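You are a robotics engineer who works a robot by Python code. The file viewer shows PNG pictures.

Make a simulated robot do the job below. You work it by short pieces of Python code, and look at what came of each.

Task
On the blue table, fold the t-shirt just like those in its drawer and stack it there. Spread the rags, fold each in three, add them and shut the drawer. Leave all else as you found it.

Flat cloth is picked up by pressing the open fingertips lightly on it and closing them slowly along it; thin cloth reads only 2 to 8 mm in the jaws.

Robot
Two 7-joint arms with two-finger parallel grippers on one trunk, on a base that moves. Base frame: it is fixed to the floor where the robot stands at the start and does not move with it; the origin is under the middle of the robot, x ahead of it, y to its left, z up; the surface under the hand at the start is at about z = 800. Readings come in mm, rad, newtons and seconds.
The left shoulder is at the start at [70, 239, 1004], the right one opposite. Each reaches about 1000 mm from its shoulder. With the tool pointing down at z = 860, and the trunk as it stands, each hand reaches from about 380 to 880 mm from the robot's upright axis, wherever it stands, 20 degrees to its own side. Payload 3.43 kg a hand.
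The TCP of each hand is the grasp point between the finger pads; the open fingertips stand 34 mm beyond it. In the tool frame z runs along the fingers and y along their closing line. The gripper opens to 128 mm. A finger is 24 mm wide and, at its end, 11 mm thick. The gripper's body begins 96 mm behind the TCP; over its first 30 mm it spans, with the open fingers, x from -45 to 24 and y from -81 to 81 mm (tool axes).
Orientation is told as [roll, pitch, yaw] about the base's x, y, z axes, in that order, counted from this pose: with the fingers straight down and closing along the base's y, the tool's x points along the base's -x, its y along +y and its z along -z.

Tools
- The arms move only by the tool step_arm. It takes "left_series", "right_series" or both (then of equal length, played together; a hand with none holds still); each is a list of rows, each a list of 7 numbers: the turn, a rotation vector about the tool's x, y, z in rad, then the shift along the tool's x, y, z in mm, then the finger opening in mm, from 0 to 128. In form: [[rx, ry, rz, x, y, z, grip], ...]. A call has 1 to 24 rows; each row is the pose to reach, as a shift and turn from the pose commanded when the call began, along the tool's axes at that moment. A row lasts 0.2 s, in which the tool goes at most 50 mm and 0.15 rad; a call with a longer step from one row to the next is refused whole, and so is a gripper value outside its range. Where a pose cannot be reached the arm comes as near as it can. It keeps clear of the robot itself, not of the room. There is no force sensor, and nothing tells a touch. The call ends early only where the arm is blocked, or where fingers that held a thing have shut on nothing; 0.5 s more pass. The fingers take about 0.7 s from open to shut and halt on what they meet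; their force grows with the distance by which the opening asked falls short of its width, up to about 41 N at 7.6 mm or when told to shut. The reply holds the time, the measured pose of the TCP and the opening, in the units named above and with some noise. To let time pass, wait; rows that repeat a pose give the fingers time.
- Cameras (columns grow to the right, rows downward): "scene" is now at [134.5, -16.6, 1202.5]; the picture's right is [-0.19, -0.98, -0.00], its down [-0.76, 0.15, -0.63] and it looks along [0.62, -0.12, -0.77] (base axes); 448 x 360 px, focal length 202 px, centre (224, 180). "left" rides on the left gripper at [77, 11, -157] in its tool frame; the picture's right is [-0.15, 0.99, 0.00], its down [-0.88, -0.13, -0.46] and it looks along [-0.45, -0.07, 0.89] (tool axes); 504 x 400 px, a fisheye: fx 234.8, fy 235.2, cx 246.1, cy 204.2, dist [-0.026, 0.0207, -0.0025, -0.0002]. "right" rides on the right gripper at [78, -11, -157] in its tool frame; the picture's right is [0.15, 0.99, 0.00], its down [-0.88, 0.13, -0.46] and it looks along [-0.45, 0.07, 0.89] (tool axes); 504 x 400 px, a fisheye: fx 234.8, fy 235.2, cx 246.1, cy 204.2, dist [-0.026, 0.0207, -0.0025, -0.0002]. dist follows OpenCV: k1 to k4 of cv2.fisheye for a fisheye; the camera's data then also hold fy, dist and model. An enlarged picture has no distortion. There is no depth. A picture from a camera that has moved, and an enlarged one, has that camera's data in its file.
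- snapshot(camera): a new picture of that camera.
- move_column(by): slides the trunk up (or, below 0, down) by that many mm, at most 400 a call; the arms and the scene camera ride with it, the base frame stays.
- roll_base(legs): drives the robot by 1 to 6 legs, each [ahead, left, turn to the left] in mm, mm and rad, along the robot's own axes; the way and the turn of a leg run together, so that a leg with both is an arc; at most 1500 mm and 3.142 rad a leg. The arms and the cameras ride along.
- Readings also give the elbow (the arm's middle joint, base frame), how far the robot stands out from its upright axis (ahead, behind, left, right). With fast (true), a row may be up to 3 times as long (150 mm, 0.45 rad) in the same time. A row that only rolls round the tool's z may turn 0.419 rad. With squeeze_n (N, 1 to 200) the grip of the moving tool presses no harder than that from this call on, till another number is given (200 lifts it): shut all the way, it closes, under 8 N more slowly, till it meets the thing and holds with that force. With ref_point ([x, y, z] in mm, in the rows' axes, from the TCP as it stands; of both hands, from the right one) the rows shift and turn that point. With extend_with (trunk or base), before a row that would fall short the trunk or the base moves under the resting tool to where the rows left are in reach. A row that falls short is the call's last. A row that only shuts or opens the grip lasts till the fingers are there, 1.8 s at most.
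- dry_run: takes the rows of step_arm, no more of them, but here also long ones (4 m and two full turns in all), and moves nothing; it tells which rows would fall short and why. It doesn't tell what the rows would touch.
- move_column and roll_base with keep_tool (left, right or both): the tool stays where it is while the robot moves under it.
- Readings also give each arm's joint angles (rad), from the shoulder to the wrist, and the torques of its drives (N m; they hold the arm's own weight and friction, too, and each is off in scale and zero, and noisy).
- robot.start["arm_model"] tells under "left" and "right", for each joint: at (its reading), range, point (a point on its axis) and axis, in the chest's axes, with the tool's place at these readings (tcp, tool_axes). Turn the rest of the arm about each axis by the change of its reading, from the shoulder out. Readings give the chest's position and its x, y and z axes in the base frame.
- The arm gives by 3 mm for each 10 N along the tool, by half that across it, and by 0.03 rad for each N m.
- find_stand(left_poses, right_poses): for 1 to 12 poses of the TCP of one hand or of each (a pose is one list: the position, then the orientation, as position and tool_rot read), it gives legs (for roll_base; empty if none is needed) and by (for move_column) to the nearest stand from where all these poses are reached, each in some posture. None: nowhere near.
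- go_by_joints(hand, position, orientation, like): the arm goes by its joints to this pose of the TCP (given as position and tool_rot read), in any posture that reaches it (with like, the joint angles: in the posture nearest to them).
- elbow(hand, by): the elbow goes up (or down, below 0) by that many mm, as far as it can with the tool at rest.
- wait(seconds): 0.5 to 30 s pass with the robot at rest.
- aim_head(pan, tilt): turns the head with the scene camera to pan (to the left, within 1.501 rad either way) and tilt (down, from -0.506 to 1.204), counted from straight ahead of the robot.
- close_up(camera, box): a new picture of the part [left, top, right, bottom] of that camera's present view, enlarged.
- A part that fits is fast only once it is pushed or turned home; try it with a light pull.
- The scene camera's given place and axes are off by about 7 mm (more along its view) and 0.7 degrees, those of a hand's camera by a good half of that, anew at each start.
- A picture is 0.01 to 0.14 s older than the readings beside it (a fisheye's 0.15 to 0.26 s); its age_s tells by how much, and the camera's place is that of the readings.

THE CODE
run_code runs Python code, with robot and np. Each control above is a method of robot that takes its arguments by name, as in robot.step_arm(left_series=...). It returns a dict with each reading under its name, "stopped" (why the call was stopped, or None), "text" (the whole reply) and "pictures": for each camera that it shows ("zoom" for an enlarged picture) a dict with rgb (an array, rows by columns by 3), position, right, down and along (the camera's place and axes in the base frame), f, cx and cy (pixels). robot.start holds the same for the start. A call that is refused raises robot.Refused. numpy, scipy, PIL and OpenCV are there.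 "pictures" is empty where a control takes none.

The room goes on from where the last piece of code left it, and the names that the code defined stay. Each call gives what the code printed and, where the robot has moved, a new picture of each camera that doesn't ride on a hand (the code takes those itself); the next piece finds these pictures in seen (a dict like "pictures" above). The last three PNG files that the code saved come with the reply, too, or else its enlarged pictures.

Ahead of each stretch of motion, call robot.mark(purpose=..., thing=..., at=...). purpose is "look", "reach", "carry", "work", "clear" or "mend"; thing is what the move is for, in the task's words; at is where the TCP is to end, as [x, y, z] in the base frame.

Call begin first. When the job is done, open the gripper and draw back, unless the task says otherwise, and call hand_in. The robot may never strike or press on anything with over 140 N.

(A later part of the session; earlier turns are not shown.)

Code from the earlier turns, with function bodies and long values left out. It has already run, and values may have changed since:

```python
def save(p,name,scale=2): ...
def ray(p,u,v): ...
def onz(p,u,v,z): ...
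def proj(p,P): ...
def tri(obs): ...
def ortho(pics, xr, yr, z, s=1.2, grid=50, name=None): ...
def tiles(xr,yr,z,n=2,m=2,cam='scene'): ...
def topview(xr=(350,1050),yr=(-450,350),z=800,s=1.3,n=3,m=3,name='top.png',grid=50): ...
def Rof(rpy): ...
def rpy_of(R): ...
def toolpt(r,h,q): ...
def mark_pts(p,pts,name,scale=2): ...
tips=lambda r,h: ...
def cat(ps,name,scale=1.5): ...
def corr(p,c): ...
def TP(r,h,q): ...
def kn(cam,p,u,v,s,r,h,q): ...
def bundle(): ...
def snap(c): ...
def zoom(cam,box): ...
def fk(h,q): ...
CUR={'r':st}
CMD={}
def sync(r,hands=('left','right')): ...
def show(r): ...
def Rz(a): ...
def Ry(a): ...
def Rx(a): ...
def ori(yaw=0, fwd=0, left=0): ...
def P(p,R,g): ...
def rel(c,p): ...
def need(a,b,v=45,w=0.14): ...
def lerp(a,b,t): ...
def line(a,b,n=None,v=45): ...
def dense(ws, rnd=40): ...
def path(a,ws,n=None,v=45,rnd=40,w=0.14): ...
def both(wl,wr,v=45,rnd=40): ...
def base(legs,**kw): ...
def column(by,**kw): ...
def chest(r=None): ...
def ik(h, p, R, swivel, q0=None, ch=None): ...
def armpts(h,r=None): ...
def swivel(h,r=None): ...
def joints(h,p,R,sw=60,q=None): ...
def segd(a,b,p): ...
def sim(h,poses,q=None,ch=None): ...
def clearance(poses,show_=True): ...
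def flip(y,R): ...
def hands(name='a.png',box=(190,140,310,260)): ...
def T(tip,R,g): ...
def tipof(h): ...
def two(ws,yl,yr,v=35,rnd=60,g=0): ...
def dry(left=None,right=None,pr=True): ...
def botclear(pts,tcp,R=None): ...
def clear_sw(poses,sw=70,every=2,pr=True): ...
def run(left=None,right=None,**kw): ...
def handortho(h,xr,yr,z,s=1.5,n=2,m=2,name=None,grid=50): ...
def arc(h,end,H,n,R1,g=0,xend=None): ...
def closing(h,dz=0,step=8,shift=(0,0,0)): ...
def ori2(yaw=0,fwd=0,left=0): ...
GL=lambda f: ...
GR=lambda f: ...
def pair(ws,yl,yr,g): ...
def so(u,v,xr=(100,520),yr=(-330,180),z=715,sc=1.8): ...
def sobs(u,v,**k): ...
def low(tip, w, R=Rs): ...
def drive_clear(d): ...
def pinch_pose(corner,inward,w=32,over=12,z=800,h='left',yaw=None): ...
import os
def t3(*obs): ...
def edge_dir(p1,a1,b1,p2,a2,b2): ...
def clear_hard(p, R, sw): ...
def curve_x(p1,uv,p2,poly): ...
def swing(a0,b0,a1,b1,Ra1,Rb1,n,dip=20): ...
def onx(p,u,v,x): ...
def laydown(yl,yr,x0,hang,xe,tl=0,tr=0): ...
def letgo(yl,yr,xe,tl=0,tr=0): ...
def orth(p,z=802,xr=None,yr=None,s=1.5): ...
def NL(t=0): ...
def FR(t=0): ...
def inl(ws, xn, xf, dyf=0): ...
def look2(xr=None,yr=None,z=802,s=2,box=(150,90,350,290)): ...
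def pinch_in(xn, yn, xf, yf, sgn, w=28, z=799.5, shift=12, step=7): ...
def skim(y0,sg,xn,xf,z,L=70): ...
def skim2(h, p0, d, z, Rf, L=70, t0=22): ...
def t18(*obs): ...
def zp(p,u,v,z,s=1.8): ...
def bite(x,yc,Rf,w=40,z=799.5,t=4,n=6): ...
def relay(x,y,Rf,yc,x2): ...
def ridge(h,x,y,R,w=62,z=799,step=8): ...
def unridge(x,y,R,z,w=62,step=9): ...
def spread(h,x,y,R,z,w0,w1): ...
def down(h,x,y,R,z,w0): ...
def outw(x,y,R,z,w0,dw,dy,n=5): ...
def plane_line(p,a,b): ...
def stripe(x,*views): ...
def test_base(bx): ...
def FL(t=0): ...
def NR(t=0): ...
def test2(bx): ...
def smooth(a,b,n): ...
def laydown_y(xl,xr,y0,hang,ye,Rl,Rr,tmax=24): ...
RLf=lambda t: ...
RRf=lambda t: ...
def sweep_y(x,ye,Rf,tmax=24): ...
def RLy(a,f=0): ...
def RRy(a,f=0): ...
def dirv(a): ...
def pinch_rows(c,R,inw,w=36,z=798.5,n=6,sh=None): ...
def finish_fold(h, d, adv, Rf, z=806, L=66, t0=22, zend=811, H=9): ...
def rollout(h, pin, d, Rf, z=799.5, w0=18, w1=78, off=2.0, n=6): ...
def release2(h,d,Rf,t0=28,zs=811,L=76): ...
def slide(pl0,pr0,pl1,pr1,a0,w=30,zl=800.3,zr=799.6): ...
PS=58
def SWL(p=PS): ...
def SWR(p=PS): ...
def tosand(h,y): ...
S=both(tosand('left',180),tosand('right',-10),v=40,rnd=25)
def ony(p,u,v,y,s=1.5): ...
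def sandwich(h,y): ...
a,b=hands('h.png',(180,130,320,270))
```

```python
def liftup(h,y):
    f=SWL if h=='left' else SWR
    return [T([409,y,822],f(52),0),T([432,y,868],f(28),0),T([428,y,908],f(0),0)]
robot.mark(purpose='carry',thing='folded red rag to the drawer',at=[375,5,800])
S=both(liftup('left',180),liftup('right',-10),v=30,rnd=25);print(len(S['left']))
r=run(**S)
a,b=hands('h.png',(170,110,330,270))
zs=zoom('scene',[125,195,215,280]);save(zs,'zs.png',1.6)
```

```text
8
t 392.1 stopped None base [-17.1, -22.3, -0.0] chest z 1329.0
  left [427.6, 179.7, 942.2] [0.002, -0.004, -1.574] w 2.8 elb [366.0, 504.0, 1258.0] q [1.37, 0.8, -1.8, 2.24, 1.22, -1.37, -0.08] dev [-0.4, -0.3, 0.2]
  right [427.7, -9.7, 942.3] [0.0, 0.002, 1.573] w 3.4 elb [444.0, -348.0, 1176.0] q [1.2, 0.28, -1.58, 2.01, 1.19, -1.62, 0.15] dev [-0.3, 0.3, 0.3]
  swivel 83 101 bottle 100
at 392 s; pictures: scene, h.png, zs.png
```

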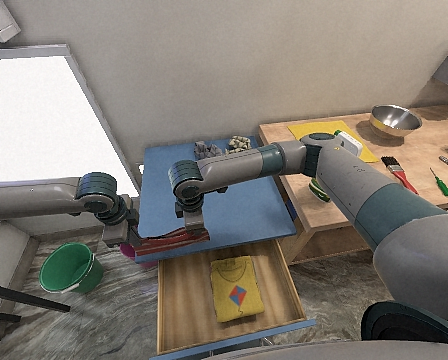

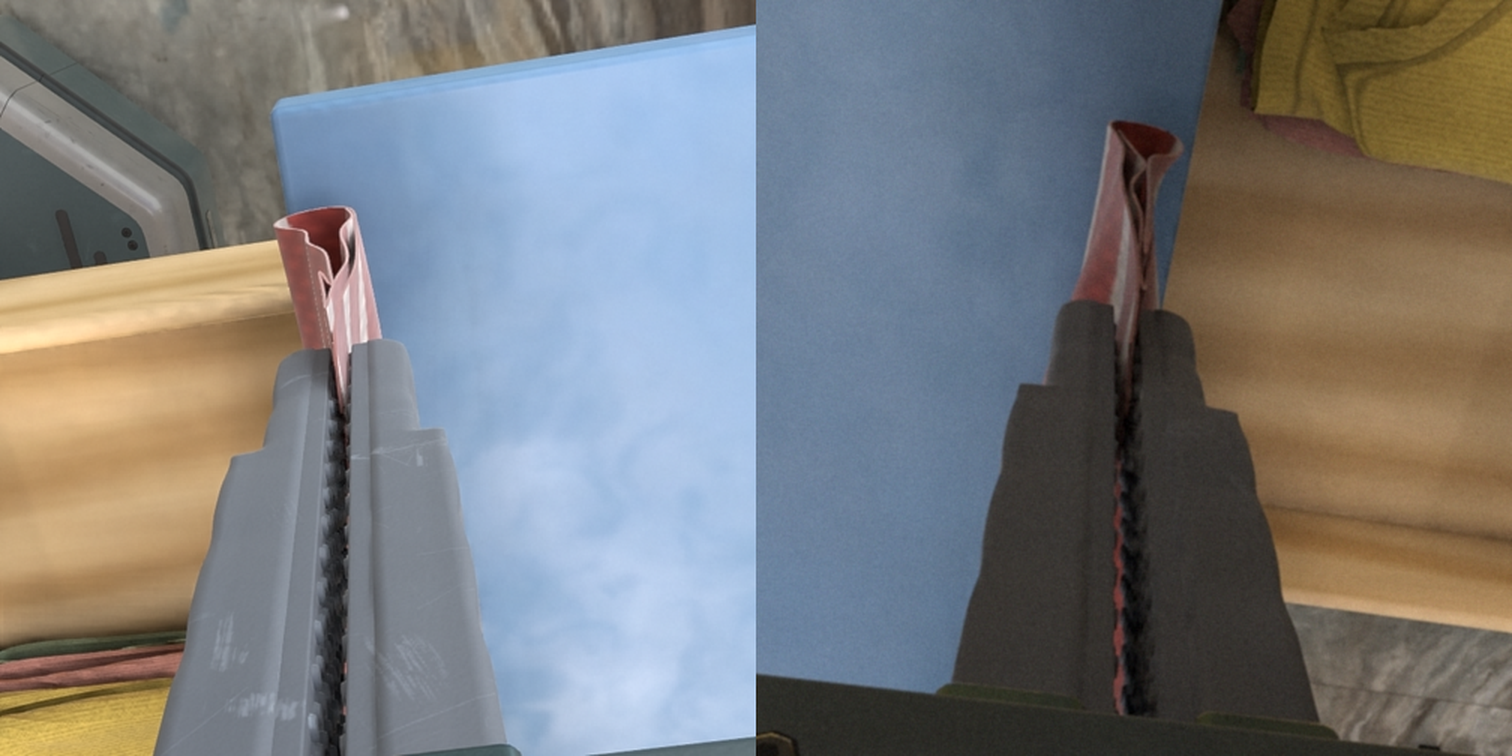

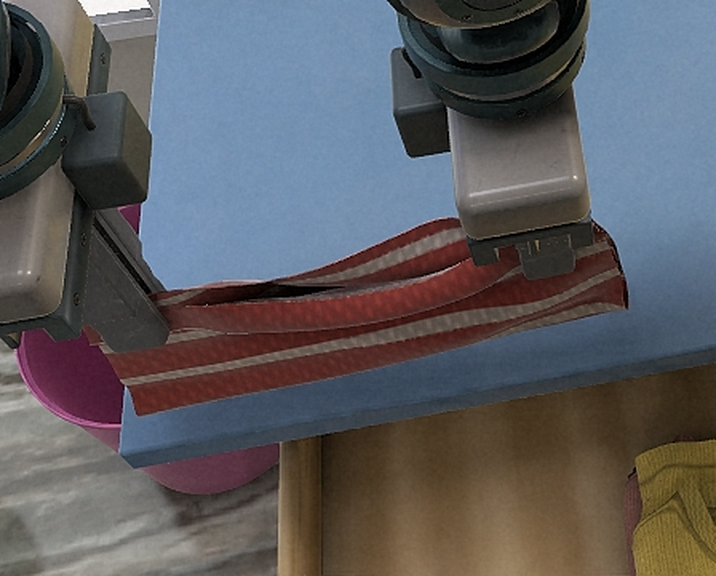

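```python
def pairturn(c1,half1,z1,n,ang=-90):
    a0,b0=tipof('left'),tipof('right');c0=(a0+b0)/2;half0=np.linalg.norm(a0-b0)/2;L=[];R=[]
    for i in range(n):
        t=(i+1)/n;s=.45*t+.55*(3*t*t-2*t**3);sc=1-(1-s)**1.5
        c=c0+(np.array([*c1,z1])-c0)*[sc,s,s**2];d=Rz(ang*s)@np.array([0,1.,0])*(half0+(half1-half0)*min(1,3*t))
        L.append(T(c+d,ori(-90+ang*s),0));R.append(T(c-d,ori(90+ang*s),0))
    return L,R
L,R_=pairturn((277,8),97.5,862,15)
print([tuple((p[0]+34*p[1][:,2]).round()) for p in R_[::2]],[clear_hard(p[0],p[1],100)[0] for p in R_[::3]])
r=run(left=L,right=R_)
pl=snap('left');pr=snap('right');cat([pl,pr],'h.png',1.6)
o=[orth(pr,762,(100,480),(-80,200),2),orth(pl,800,(100,480),(-80,200),2),orth(pr,680,(100,480),(-80,200),2)];os.remove('_o.png');cat(o,'o.png',1)
```

```text
[(np.float64(414.0), np.float64(-13.0), np.float64(908.0)), (np.float64(374.0), np.float64(-20.0), np.float64(907.0)), (np.float64(324.0), np.float64(-25.0), np.float64(904.0)), (np.float64(273.0), np.float64(-24.0), np.float64(898.0)), (np.float64(230.0), np.float64(-17.0), np.float64(890.0)), (np.float64(200.0), np.float64(-8.0), np.float64(880.0)), (np.float64(184.0), np.float64(1.0), np.float64(870.0)), (np.float64(180.0), np.float64(8.0), np.float64(862.0))] [97, 98, 125, 172, 202]
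t 396.5 stopped None base [-17.1, -22.3, -0.0] chest z 1329.5
  left [373.1, 7.8, 896.5] [-0.002, 0.002, -3.14] w 2.8 elb [460.0, 316.0, 1237.0] q [1.38, 0.3, -1.98, 2.15, 1.14, -1.3, -1.18] dev [-1.4, -0.2, 0.5]
  right [178.9, 6.6, 896.0] [0.002, -0.005, 0.0] w 3.4 elb [408.0, -234.0, 1090.0] q [1.0, 0.01, -1.93, 2.39, 0.92, -1.76, 2.42] dev [-0.6, -1.4, 0.0]
  swivel 81 108 bottle 191
at 397 s; pictures: scene, h.png, o.png
```

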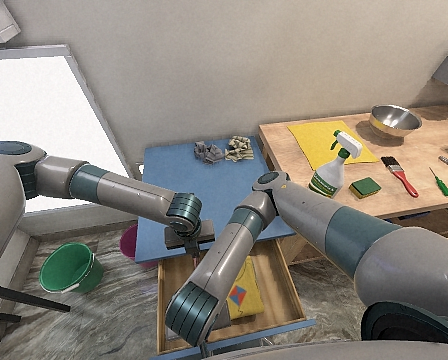

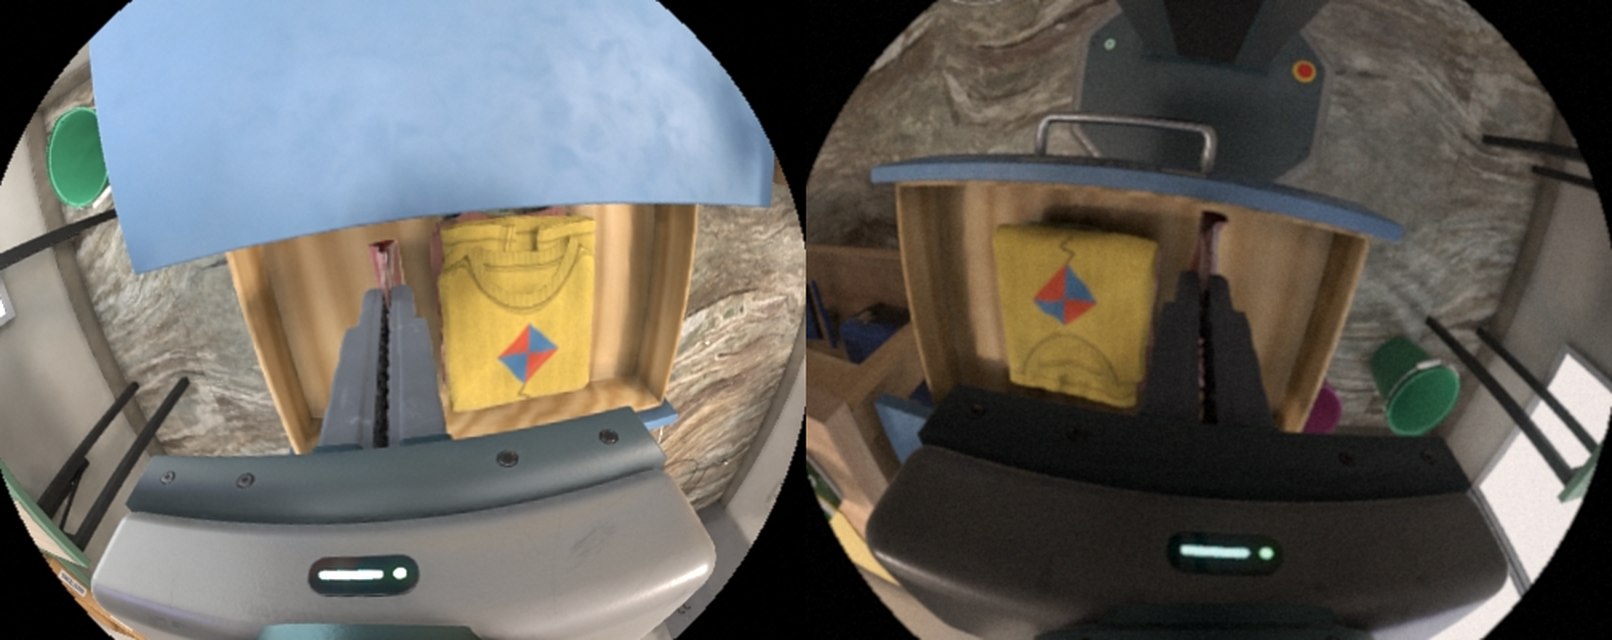

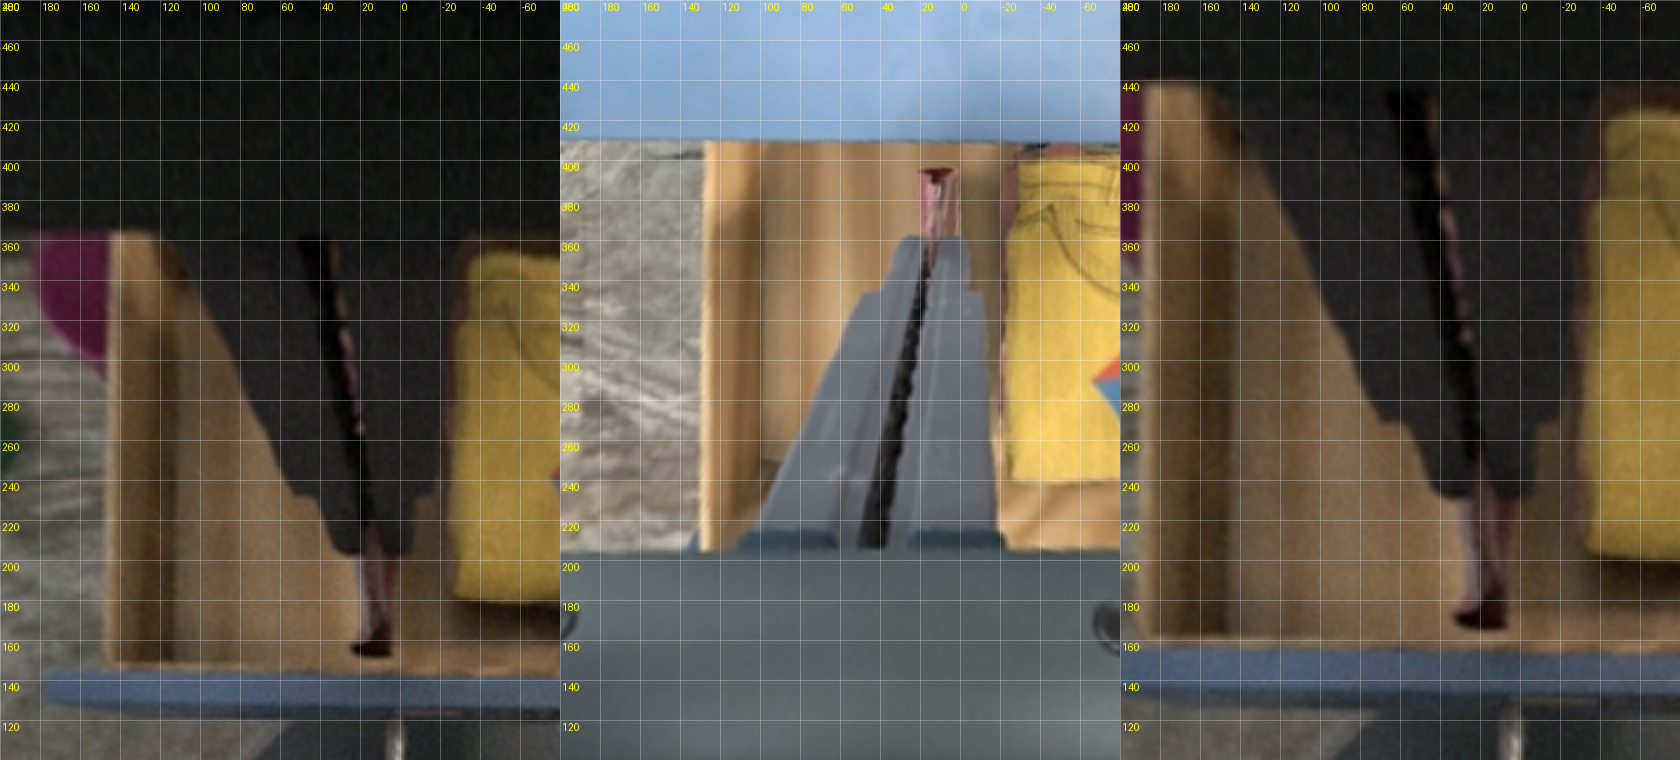

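```python
def lay_in(zf,y0=4,xl=379,xr=184,hang=84):
    ws=[(y0+2,835,0),(y0,zf+hang+6,0),(y0+16,zf+hang-20,-2),(y0+50,zf+33,-7),(y0+86,zf+10,-10)]
    S=both([T([xl,y,z],FL(t),0) for y,z,t in ws],[T([xr,y,z],NR(t),0) for y,z,t in ws],v=22,rnd=20)
    rel_=[(y0+85,zf+11,-9,12),(y0+86,zf+12,-7,22),(y0+96,zf+11,-3,20),(y0+106,zf+11,0,18),(y0+104,zf+30,0,18),(y0+90,zf+70,0,20),(y0+75,zf+112,0,24),(y0+62,zf+150,0,28)]
    S2=dict(left=[T([xl,y,z],FL(t),g) for y,z,t,g in rel_],right=[T([xr,y,z],NR(t),g) for y,z,t,g in rel_])
    return S,S2
S,S2=lay_in(680)
robot.mark(purpose='carry',thing='folded red rag to the drawer',at=[379,96,724])
dry(S['left'][::2]+S2['left'],S['right'][::2]+S2['right'])
r=run(**S)
zs=zoom('scene',[145,245,235,355]);b=zoom('right',(150,130,350,330));cat([zs,b],'h.png',1.8)
```

```text
DRY every row is in reach
t 399.1 stopped None base [-17.1, -22.4, -0.0] chest z 1329.7
  left [378.2, 94.5, 725.8] [0.182, 0.003, 3.14] w 2.8 elb [387.0, 417.0, 1148.0] q [1.12, 0.54, -2.13, 1.92, 0.8, -0.87, -1.42] dev [-0.8, -1.4, 2.3]
  right [183.3, 95.3, 725.3] [-0.178, -0.004, 0.005] w 3.4 elb [342.0, -152.0, 1031.0] q [0.81, -0.19, -2.08, 1.7, 0.87, -1.57, 2.14] dev [-0.7, -0.6, 1.8]
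  swivel 73 111 bottle 283
at 399 s; pictures: scene, h.png
```

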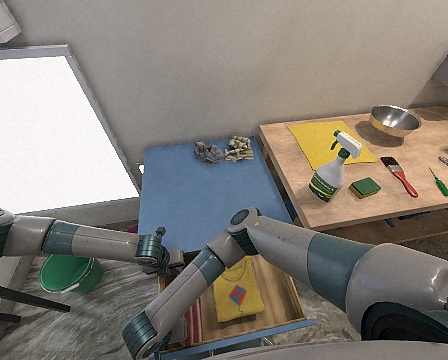

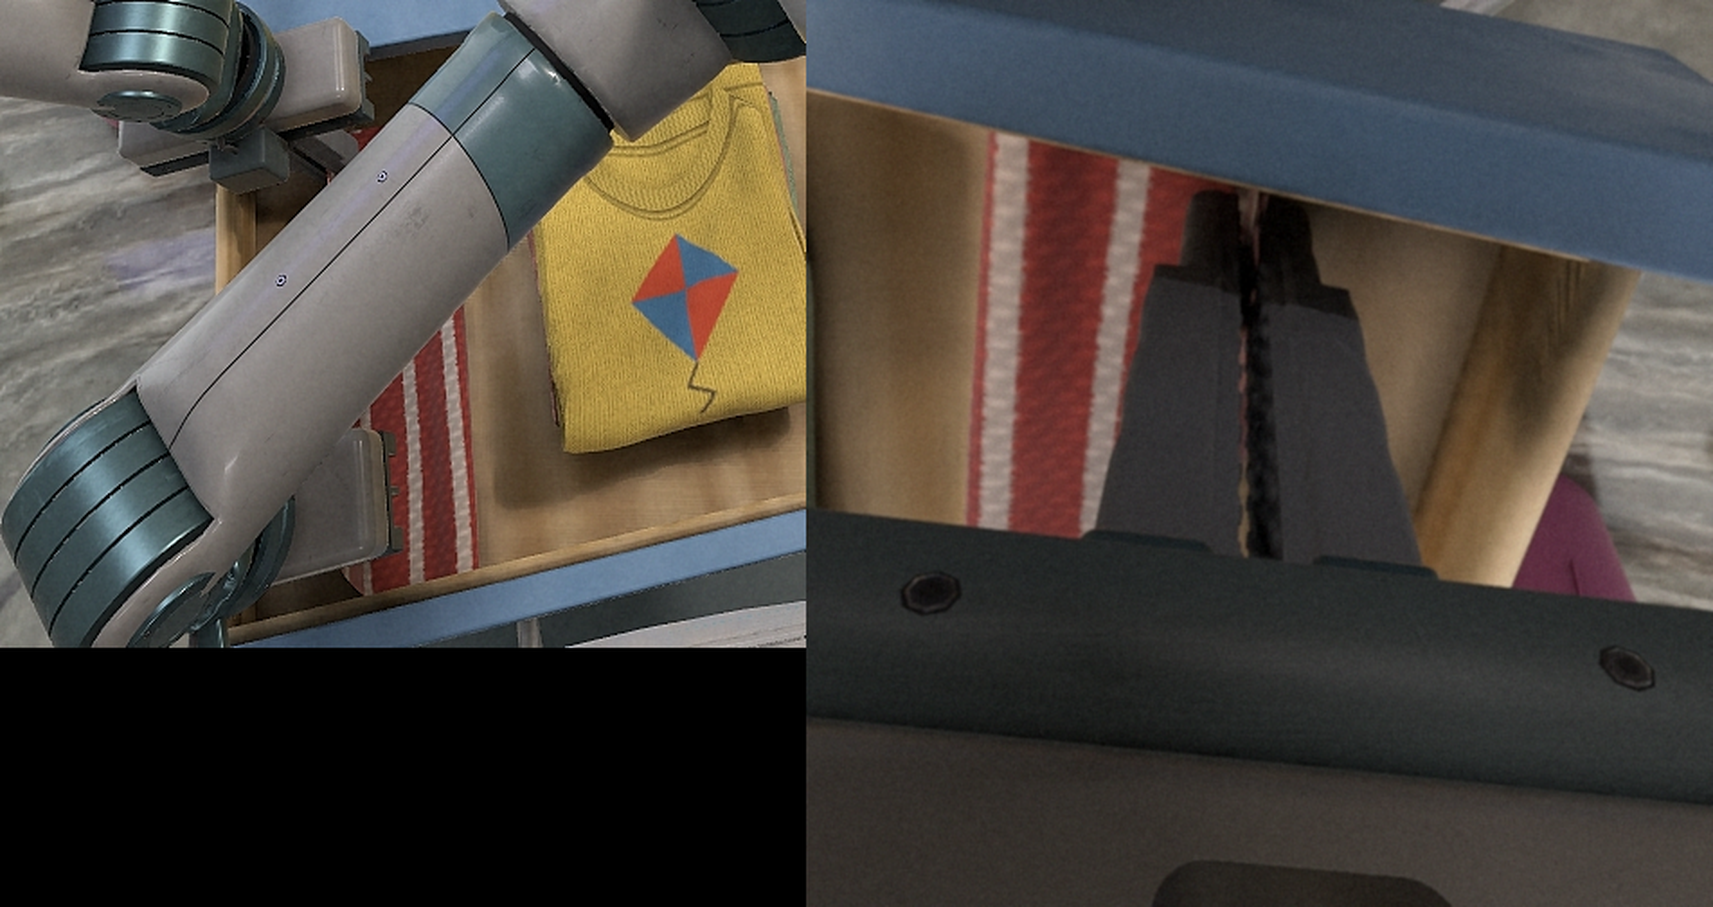

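```python
robot.mark(purpose='clear',thing='folded red rag',at=[379,66,864])
r=run(**S2)
a=zoom('left',(150,110,350,310));b=zoom('right',(150,110,350,310));cat([a,b],'h.png',1.6)
o=[orth(a,684,(140,430),(-30,160),3),orth(b,684,(140,430),(-30,160),3)];os.remove('_o.png');cat(o,'o.png',1)
```

```text
t 401.2 stopped None base [-17.2, -22.3, -0.0] chest z 1329.6
  left [378.3, 66.1, 864.0] [0.002, 0.003, -3.14] w 27.9 elb [443.0, 370.0, 1233.0] q [1.36, 0.43, -2.07, 2.17, 1.05, -1.22, -1.25] dev [-0.7, 0.1, 0.0]
  right [182.7, 65.9, 863.8] [0.002, -0.002, 0.0] w 27.6 elb [394.0, -196.0, 1077.0] q [0.96, -0.08, -1.93, 2.19, 0.9, -1.7, 2.34] dev [-1.3, -0.1, -0.2]
  swivel 77 110 bottle 228
at 401 s; pictures: scene, h.png, o.png
```

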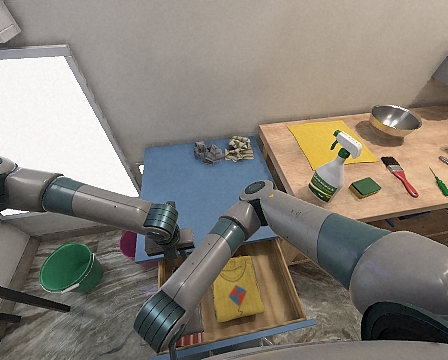

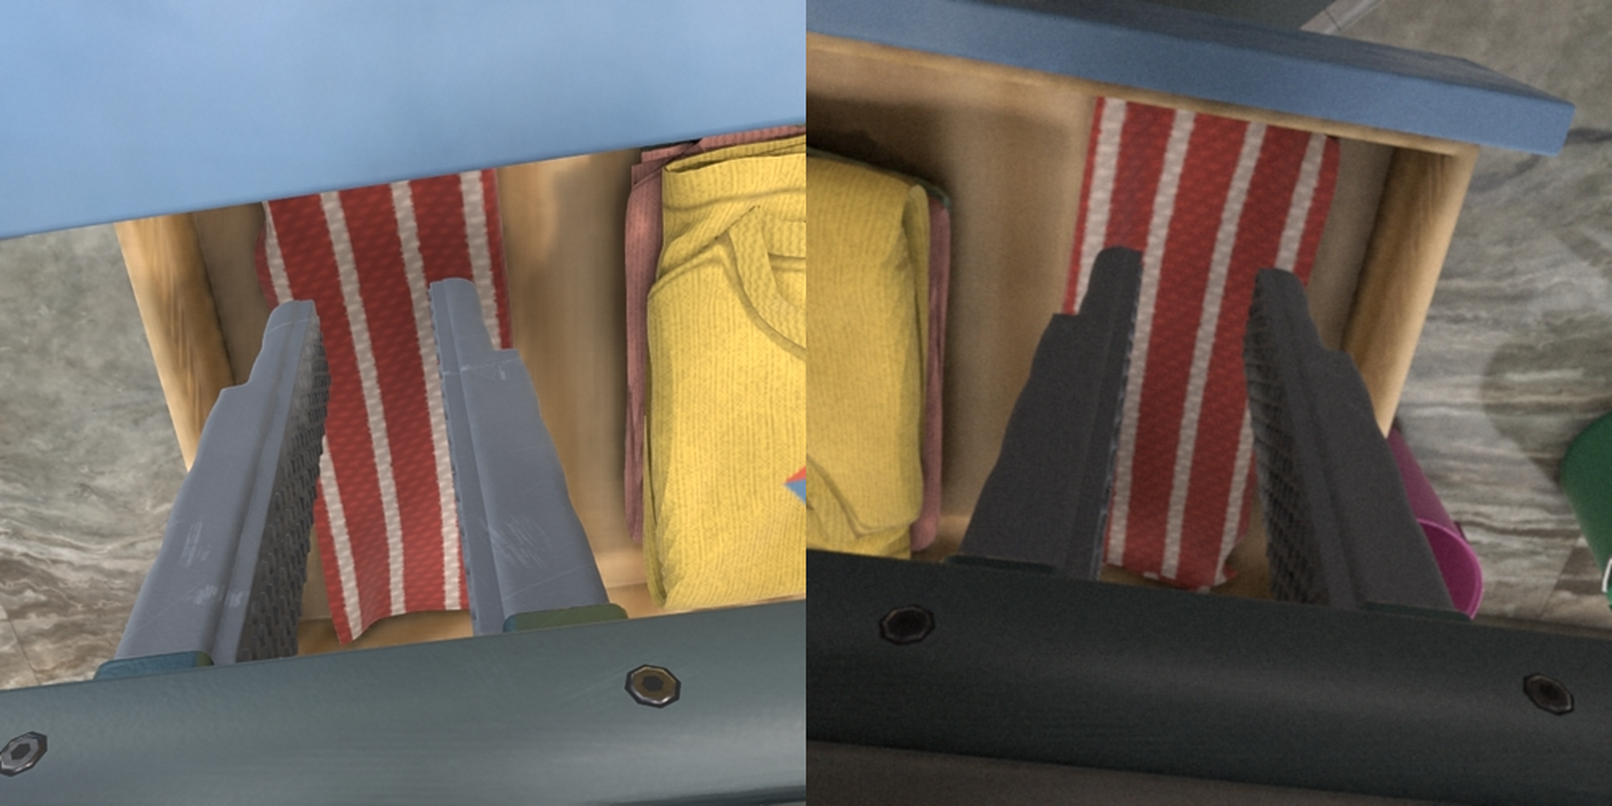

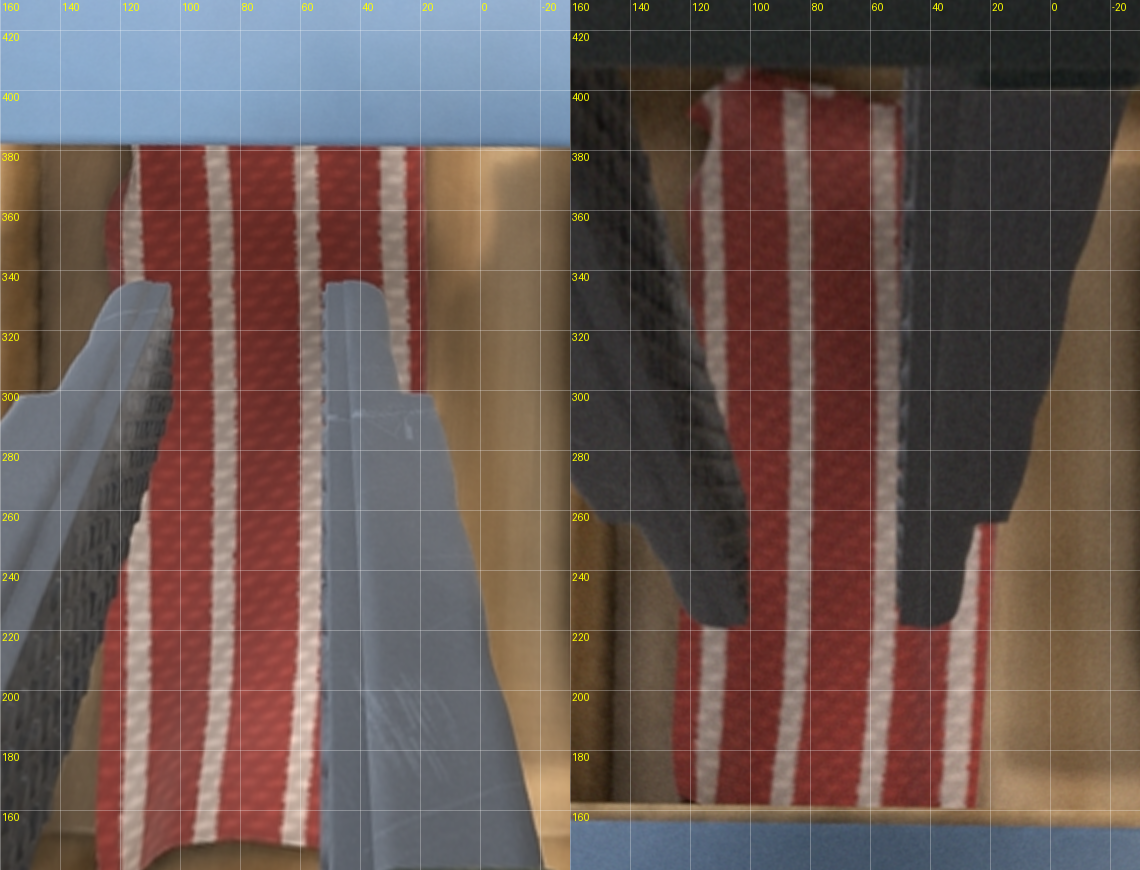

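```python
zs=zoom('scene',[188,128,262,170]);save(zs,'zs.png',3)
zg=zoom('scene',[190,135,230,167]);save(zg,'zg.png',2.5)
z_old=zg
```

```text
at 401 s; pictures: zs.png, zg.png
```

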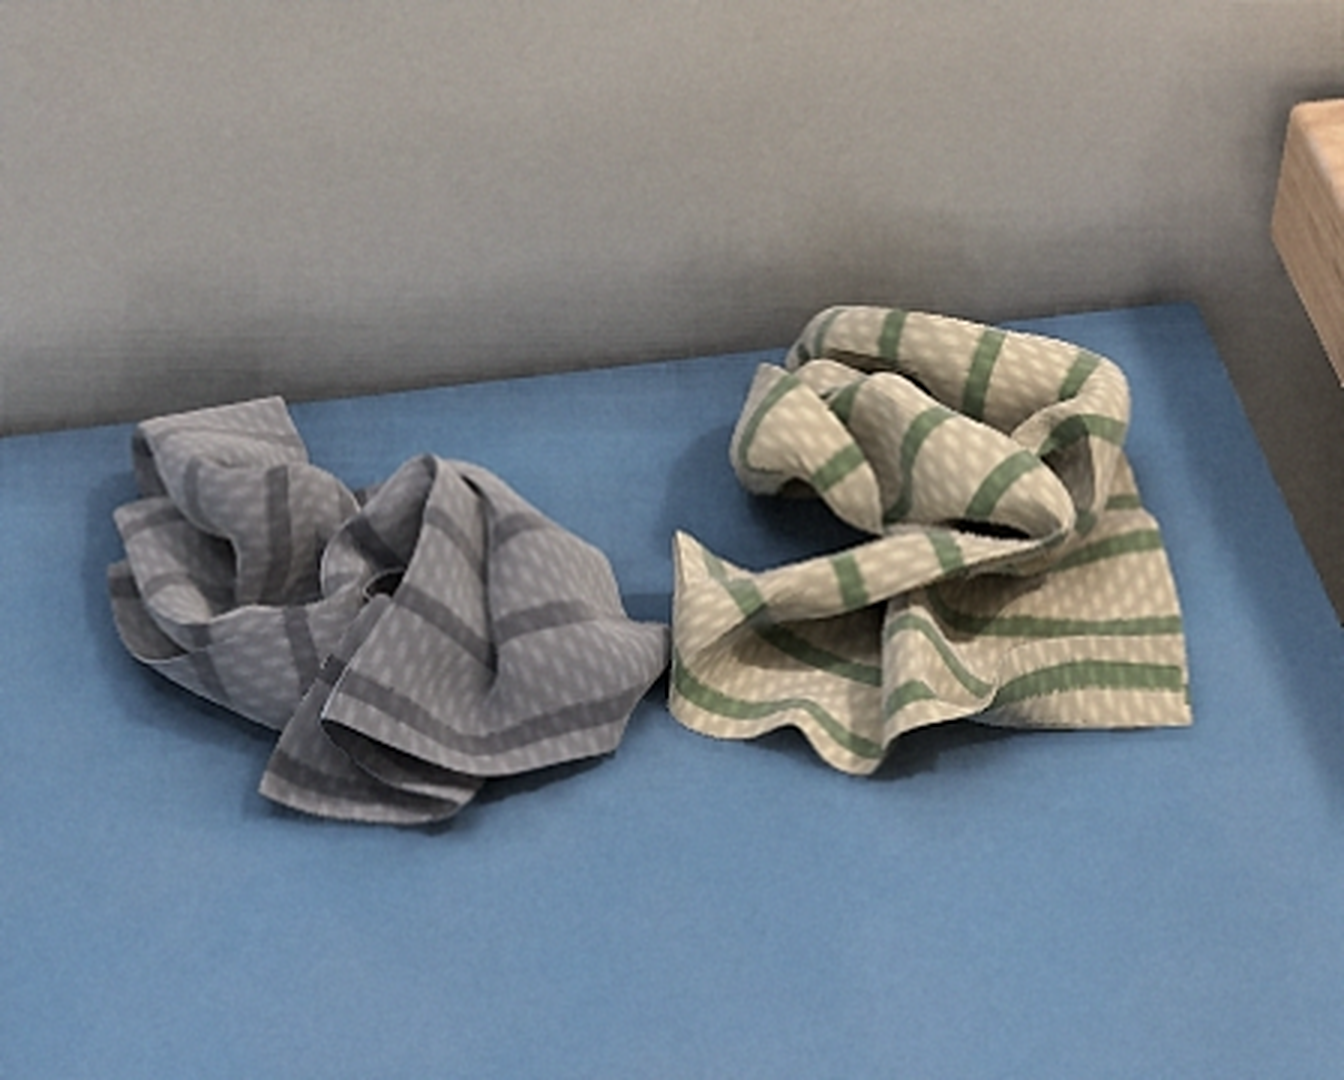

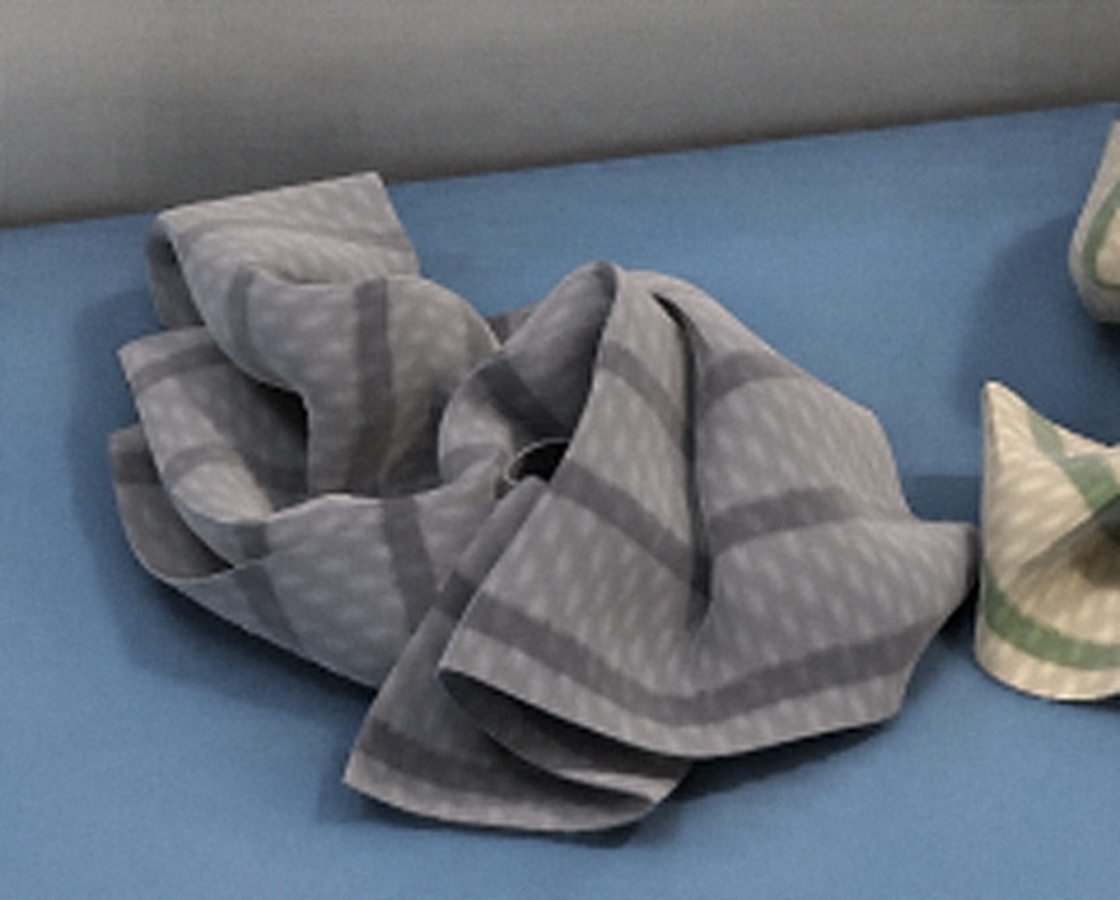

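```python
Lg=ori(-90,0,-52)
wl=[T([410,140,930],ori(-150),36),T([470,220,1040],ori(-105,0,-25),46),T([520,200,1070],Lg,50)]
wr=[T([260,-30,900],ori(30),32),T([470,-90,930],ori(70,8),36),T([680,-95,905],ori(90,30),40)]
S=both(wl,wr,v=45,rnd=100);print(len(S['left']),[int(np.linalg.norm((l[0]-150*l[1][:,2])-(q[0]-150*q[1][:,2]))) for l,q in zip(S['left'],S['right'])],[clear_hard(p[0],p[1],100)[0] for p in S['right'][::2]])
dry(**S)
```

```text
14 [189, 194, 208, 227, 249, 274, 300, 329, 358, 386, 410, 429, 445, 460] [219, 160, 103, 66, 51, 48, 51]
DRY every row is in reach
at 401 s; pictures: scene
```

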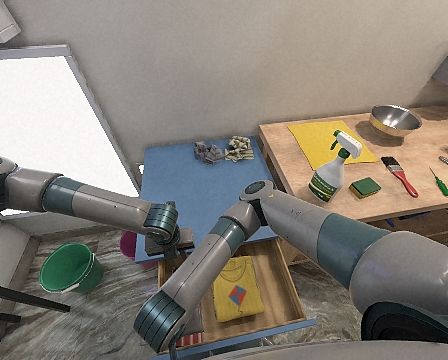

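```python
cl=[clear_hard(p[0],p[1],112)[0] for p in S['right'][::2]+S['right'][-1:]];print(cl)
robot.mark(purpose='reach',thing='corner of the grey rag',at=[830,-88,860])
if min(cl)<30:
    r=run(left=S['left'][:5],right=S['right'][:5]);r=robot.elbow(hand='right',by=150);CUR['r']=r;print(swivel('right'))
    r=run(left=S['left'][5:],right=S['right'][5:])
else: r=run(**S)
print(drive_clear([77,0,0]))
```

```text
[193, 139, 100, 79, 63, 60, 65, 69]
t 404.7 stopped None base [-17.1, -22.3, -0.0] chest z 1328.2
  left [519.1, 227.1, 1091.6] [0.005, -0.906, -1.578] w 49.6 elb [242.0, 603.0, 1299.0] q [1.43, 1.18, -1.63, 1.88, 2.31, -0.92, -1.23] dev [-0.9, 0.3, 0.7]
  right [662.6, -94.9, 935.3] [-0.52, 0.005, 1.574] w 39.4 elb [464.0, -380.0, 1309.0] q [1.56, 0.35, -2.08, 1.74, 0.87, -1.07, 0.14] dev [-0.4, 0.1, 0.9]
  swivel 85 67 bottle 143
126.8779244853377
at 405 s; pictures: scene
```

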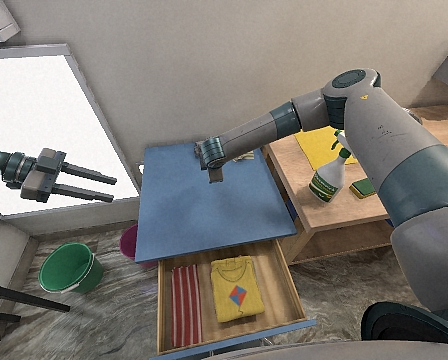

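```python
def zoom_at(cam,Pt,half):
    p=snap(cam);u,v=proj(p,Pt);H,W=p['rgb'].shape[:2];u=np.clip(u,half,W-half);v=np.clip(v,half,H-half);return zoom(cam,(u-half,v-half,u+half,v+half))
g0=zoom_at('right',[850,-90,815],45)
r=base([[77,0,0]])
g1=zoom_at('right',[850,-90,815],55);cat([g0,g1],'h.png',1.8)
```

```text
t 406.8 stopped None base [55.0, -22.6, 0.0] chest z 1328.1
  left [595.7, 226.0, 1091.3] [0.002, -0.906, -1.576] w 49.6 elb [319.0, 603.0, 1299.0] q [1.43, 1.18, -1.63, 1.88, 2.31, -0.92, -1.23] dev [0.0, 0.0, 0.0]
  right [738.6, -95.8, 934.8] [-0.524, -0.002, 1.571] w 39.4 elb [540.0, -382.0, 1307.0] q [1.56, 0.35, -2.08, 1.74, 0.86, -1.06, 0.15] dev [0.0, 0.0, 0.0]
at 407 s; pictures: scene, h.png
```

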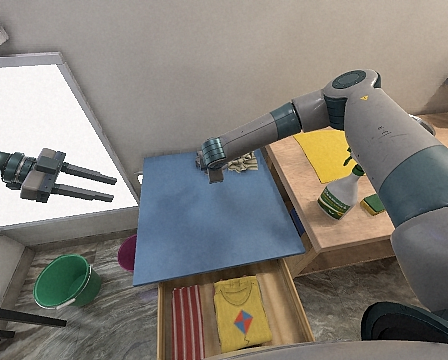

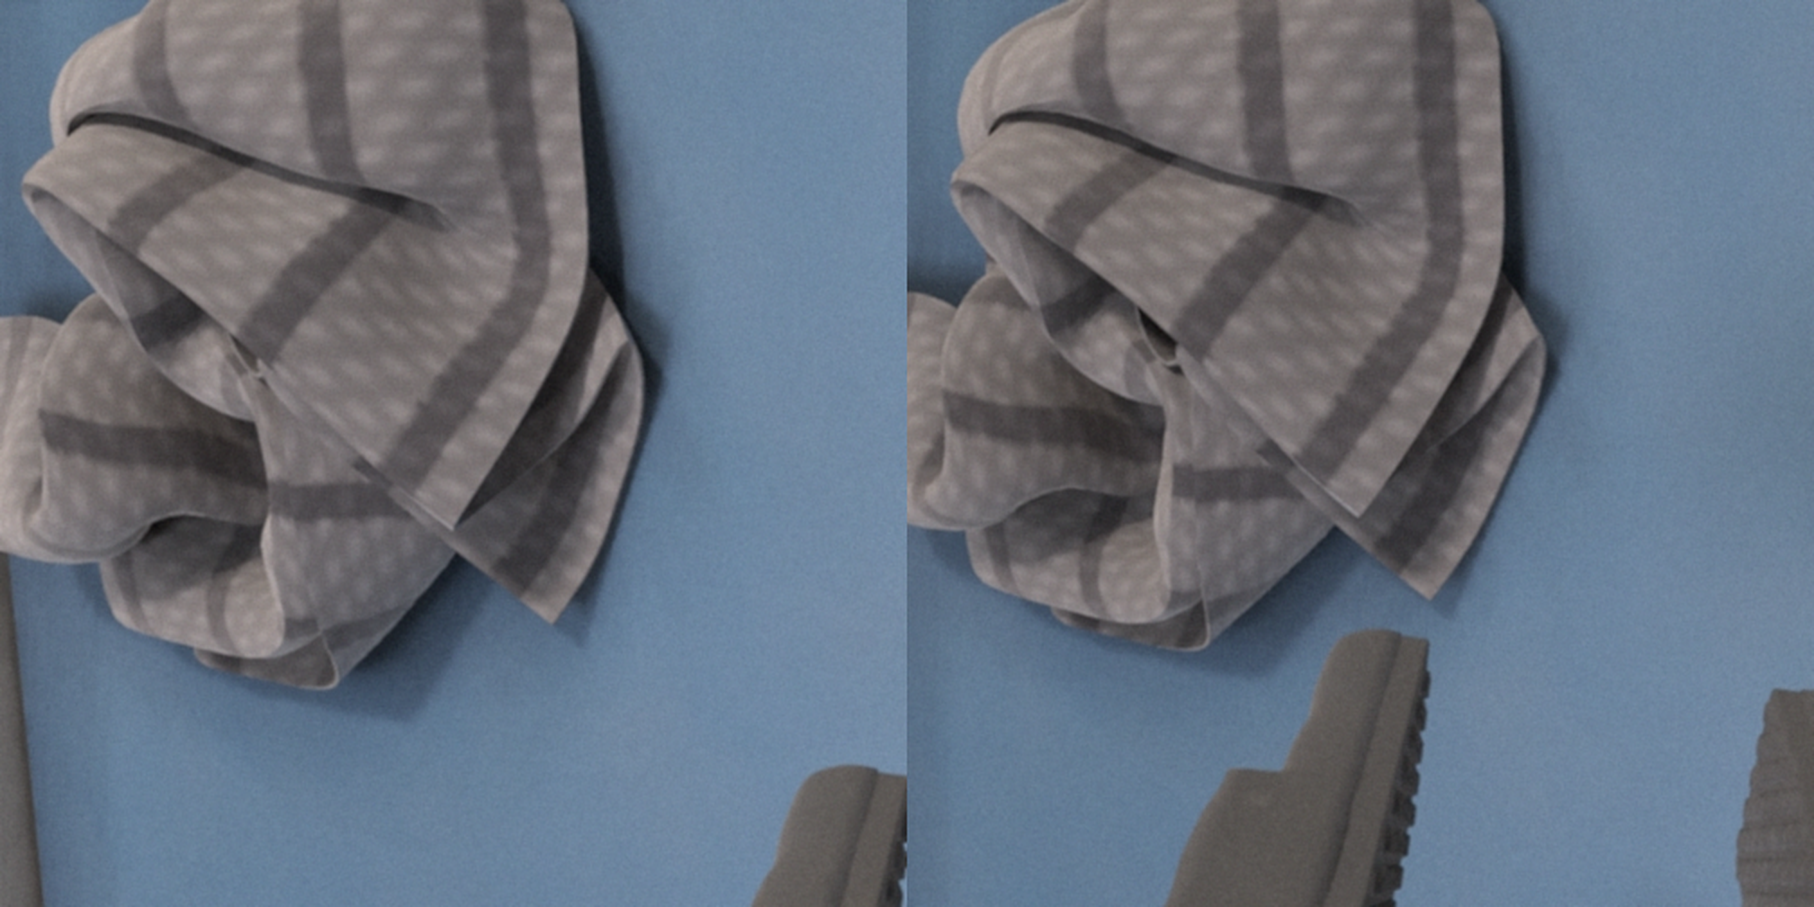

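```python
def tg(a,b,c=None):
    obs=[(g0,a[0]/1.8,a[1]/1.8),(g1,(b[0]-907)/1.8,b[1]/1.8)]
    if c: obs.append((zg,c[0]/2.5,c[1]/2.5))
    return tri(obs)
print('top corner',tg((453,528),(1360,517),(441,668)),tg((453,528),(1360,517)))
print('low corner',tg((555,624),(1431,599),(344,780)),tg((555,624),(1431,599)))
print('top long edge s1',tg((395,470),(1313,470),(470,610)),'s2',tg((252,350),(1190,345),(560,478)))
print('top short edge',tg((578,310),(1495,300),(690,757)))
print('low short edge',tg((643,375),(1546,355),(610,828)),'low long s1',tg((510,585),(1393,562),(365,733)))
```

```text
top corner (array([848.7, -88.2, 827.3]), [3.0, 1.7, 1.8]) (array([834.8, -94.2, 844.8]), [0.9, 0.9])
low corner (array([847.2, -68.6, 803.7]), [2.7, 1.9, 1.3]) (array([834.7, -75.1, 820.6]), [1.1, 1.1])
top long edge s1 (array([857.4, -95.5, 831.7]), [3.5, 2.2, 2.0]) s2 (array([ 870.4, -114.4,  849.4]), [3.5, 2.1, 2.5])
top short edge (array([ 831.2, -128.4,  816.4]), [3.6, 1.0, 3.0])
low short edge (array([ 835.1, -115.9,  794.6]), [3.8, 3.5, 2.2]) low long s1 (array([855.8, -74. , 806.2]), [3.1, 2.3, 1.5])
at 407 s; pictures: none, as the robot has not moved
```

```python
g2=zoom_at('left',[860,-90,820],24);save(g2,'zl.png',2.2)
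mark=[[846,-89,830],[845,-70,806]]
print([proj(g2,m)*2.2 for m in mark],g2['position'])
```

```text
[array([423.07381779, 698.76078247]), array([429.35552343, 466.83187909])] [ 611.11842171  399.83973073 1121.38244507]
at 407 s; pictures: zl.png
```

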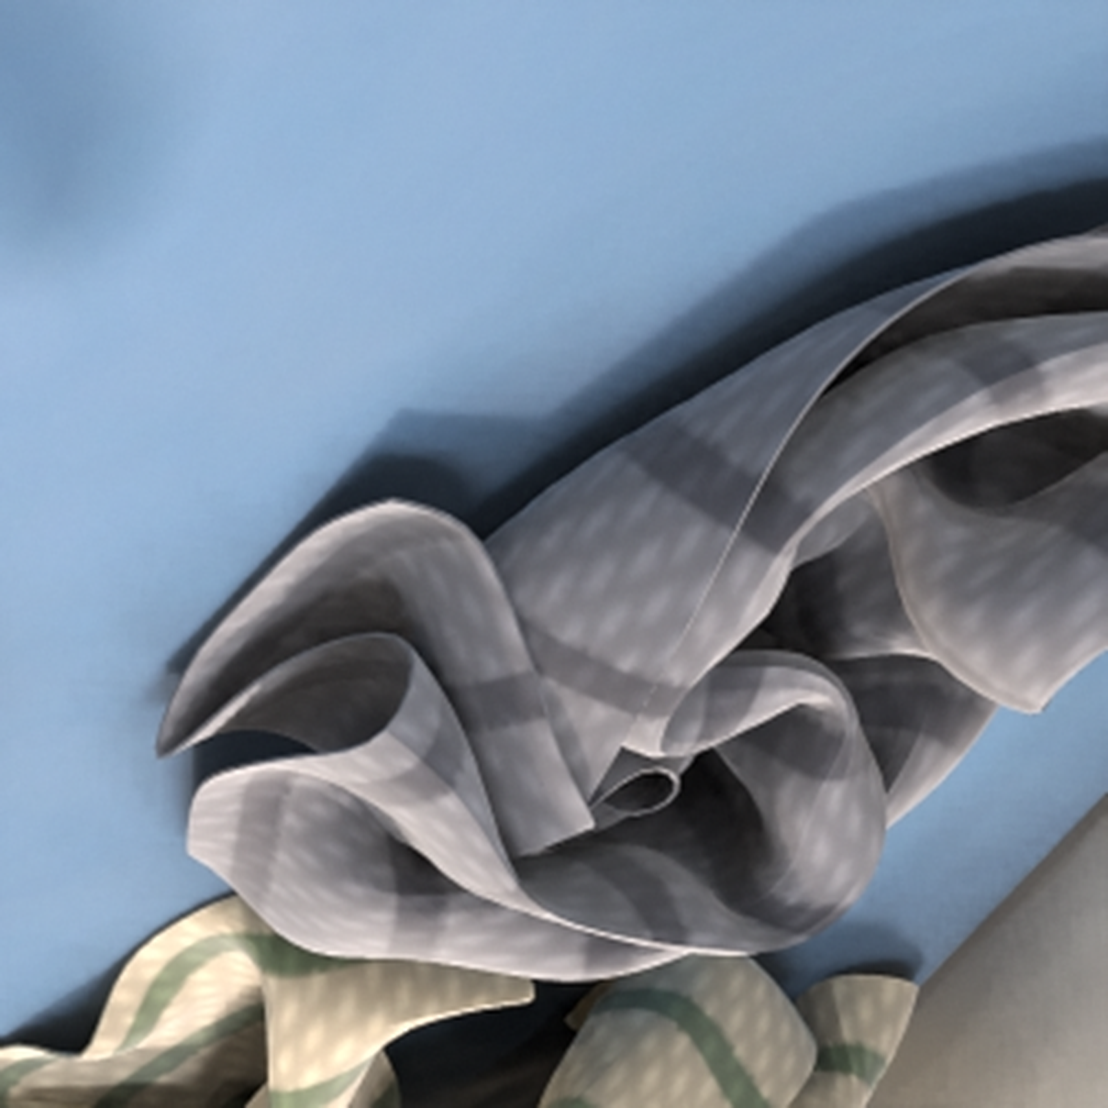

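```python
Rp=ori(90,20)
s=path(CMD['right'],[T([826,-95,872],ori(90,22),42),T([846,-96,826],Rp,42),T([850,-96,814],Rp,42)],v=35,rnd=25)
s+=[T([850,-96,814],Rp,g) for g in (32,20,8,0,0)]
robot.mark(purpose='reach',thing='grey rag',at=[838,-96,846])
r=run(right=s)
b=zoom('right',(170,120,330,280));g2=zoom_at('left',[860,-90,820],30);cat([b,g2],'h.png',1.6)
```

```text
t 411.2 stopped None base [55.1, -22.6, 0.0] chest z 1328.2
  left [595.7, 226.0, 1091.3] [0.002, -0.906, -1.576] w 49.6 elb [319.0, 603.0, 1299.0] q [1.43, 1.18, -1.63, 1.89, 2.31, -0.91, -1.23] dev [0.0, 0.0, 0.0]
  right [838.9, -96.5, 845.9] [-0.349, 0.002, 1.571] w 1.2 elb [546.0, -307.0, 1237.0] q [1.39, 0.18, -2.04, 1.06, 1.3, -0.85, -0.46] dev [0.5, -0.5, -0.0]
  swivel 85 68 bottle 129
at 411 s; pictures: scene, h.png
```

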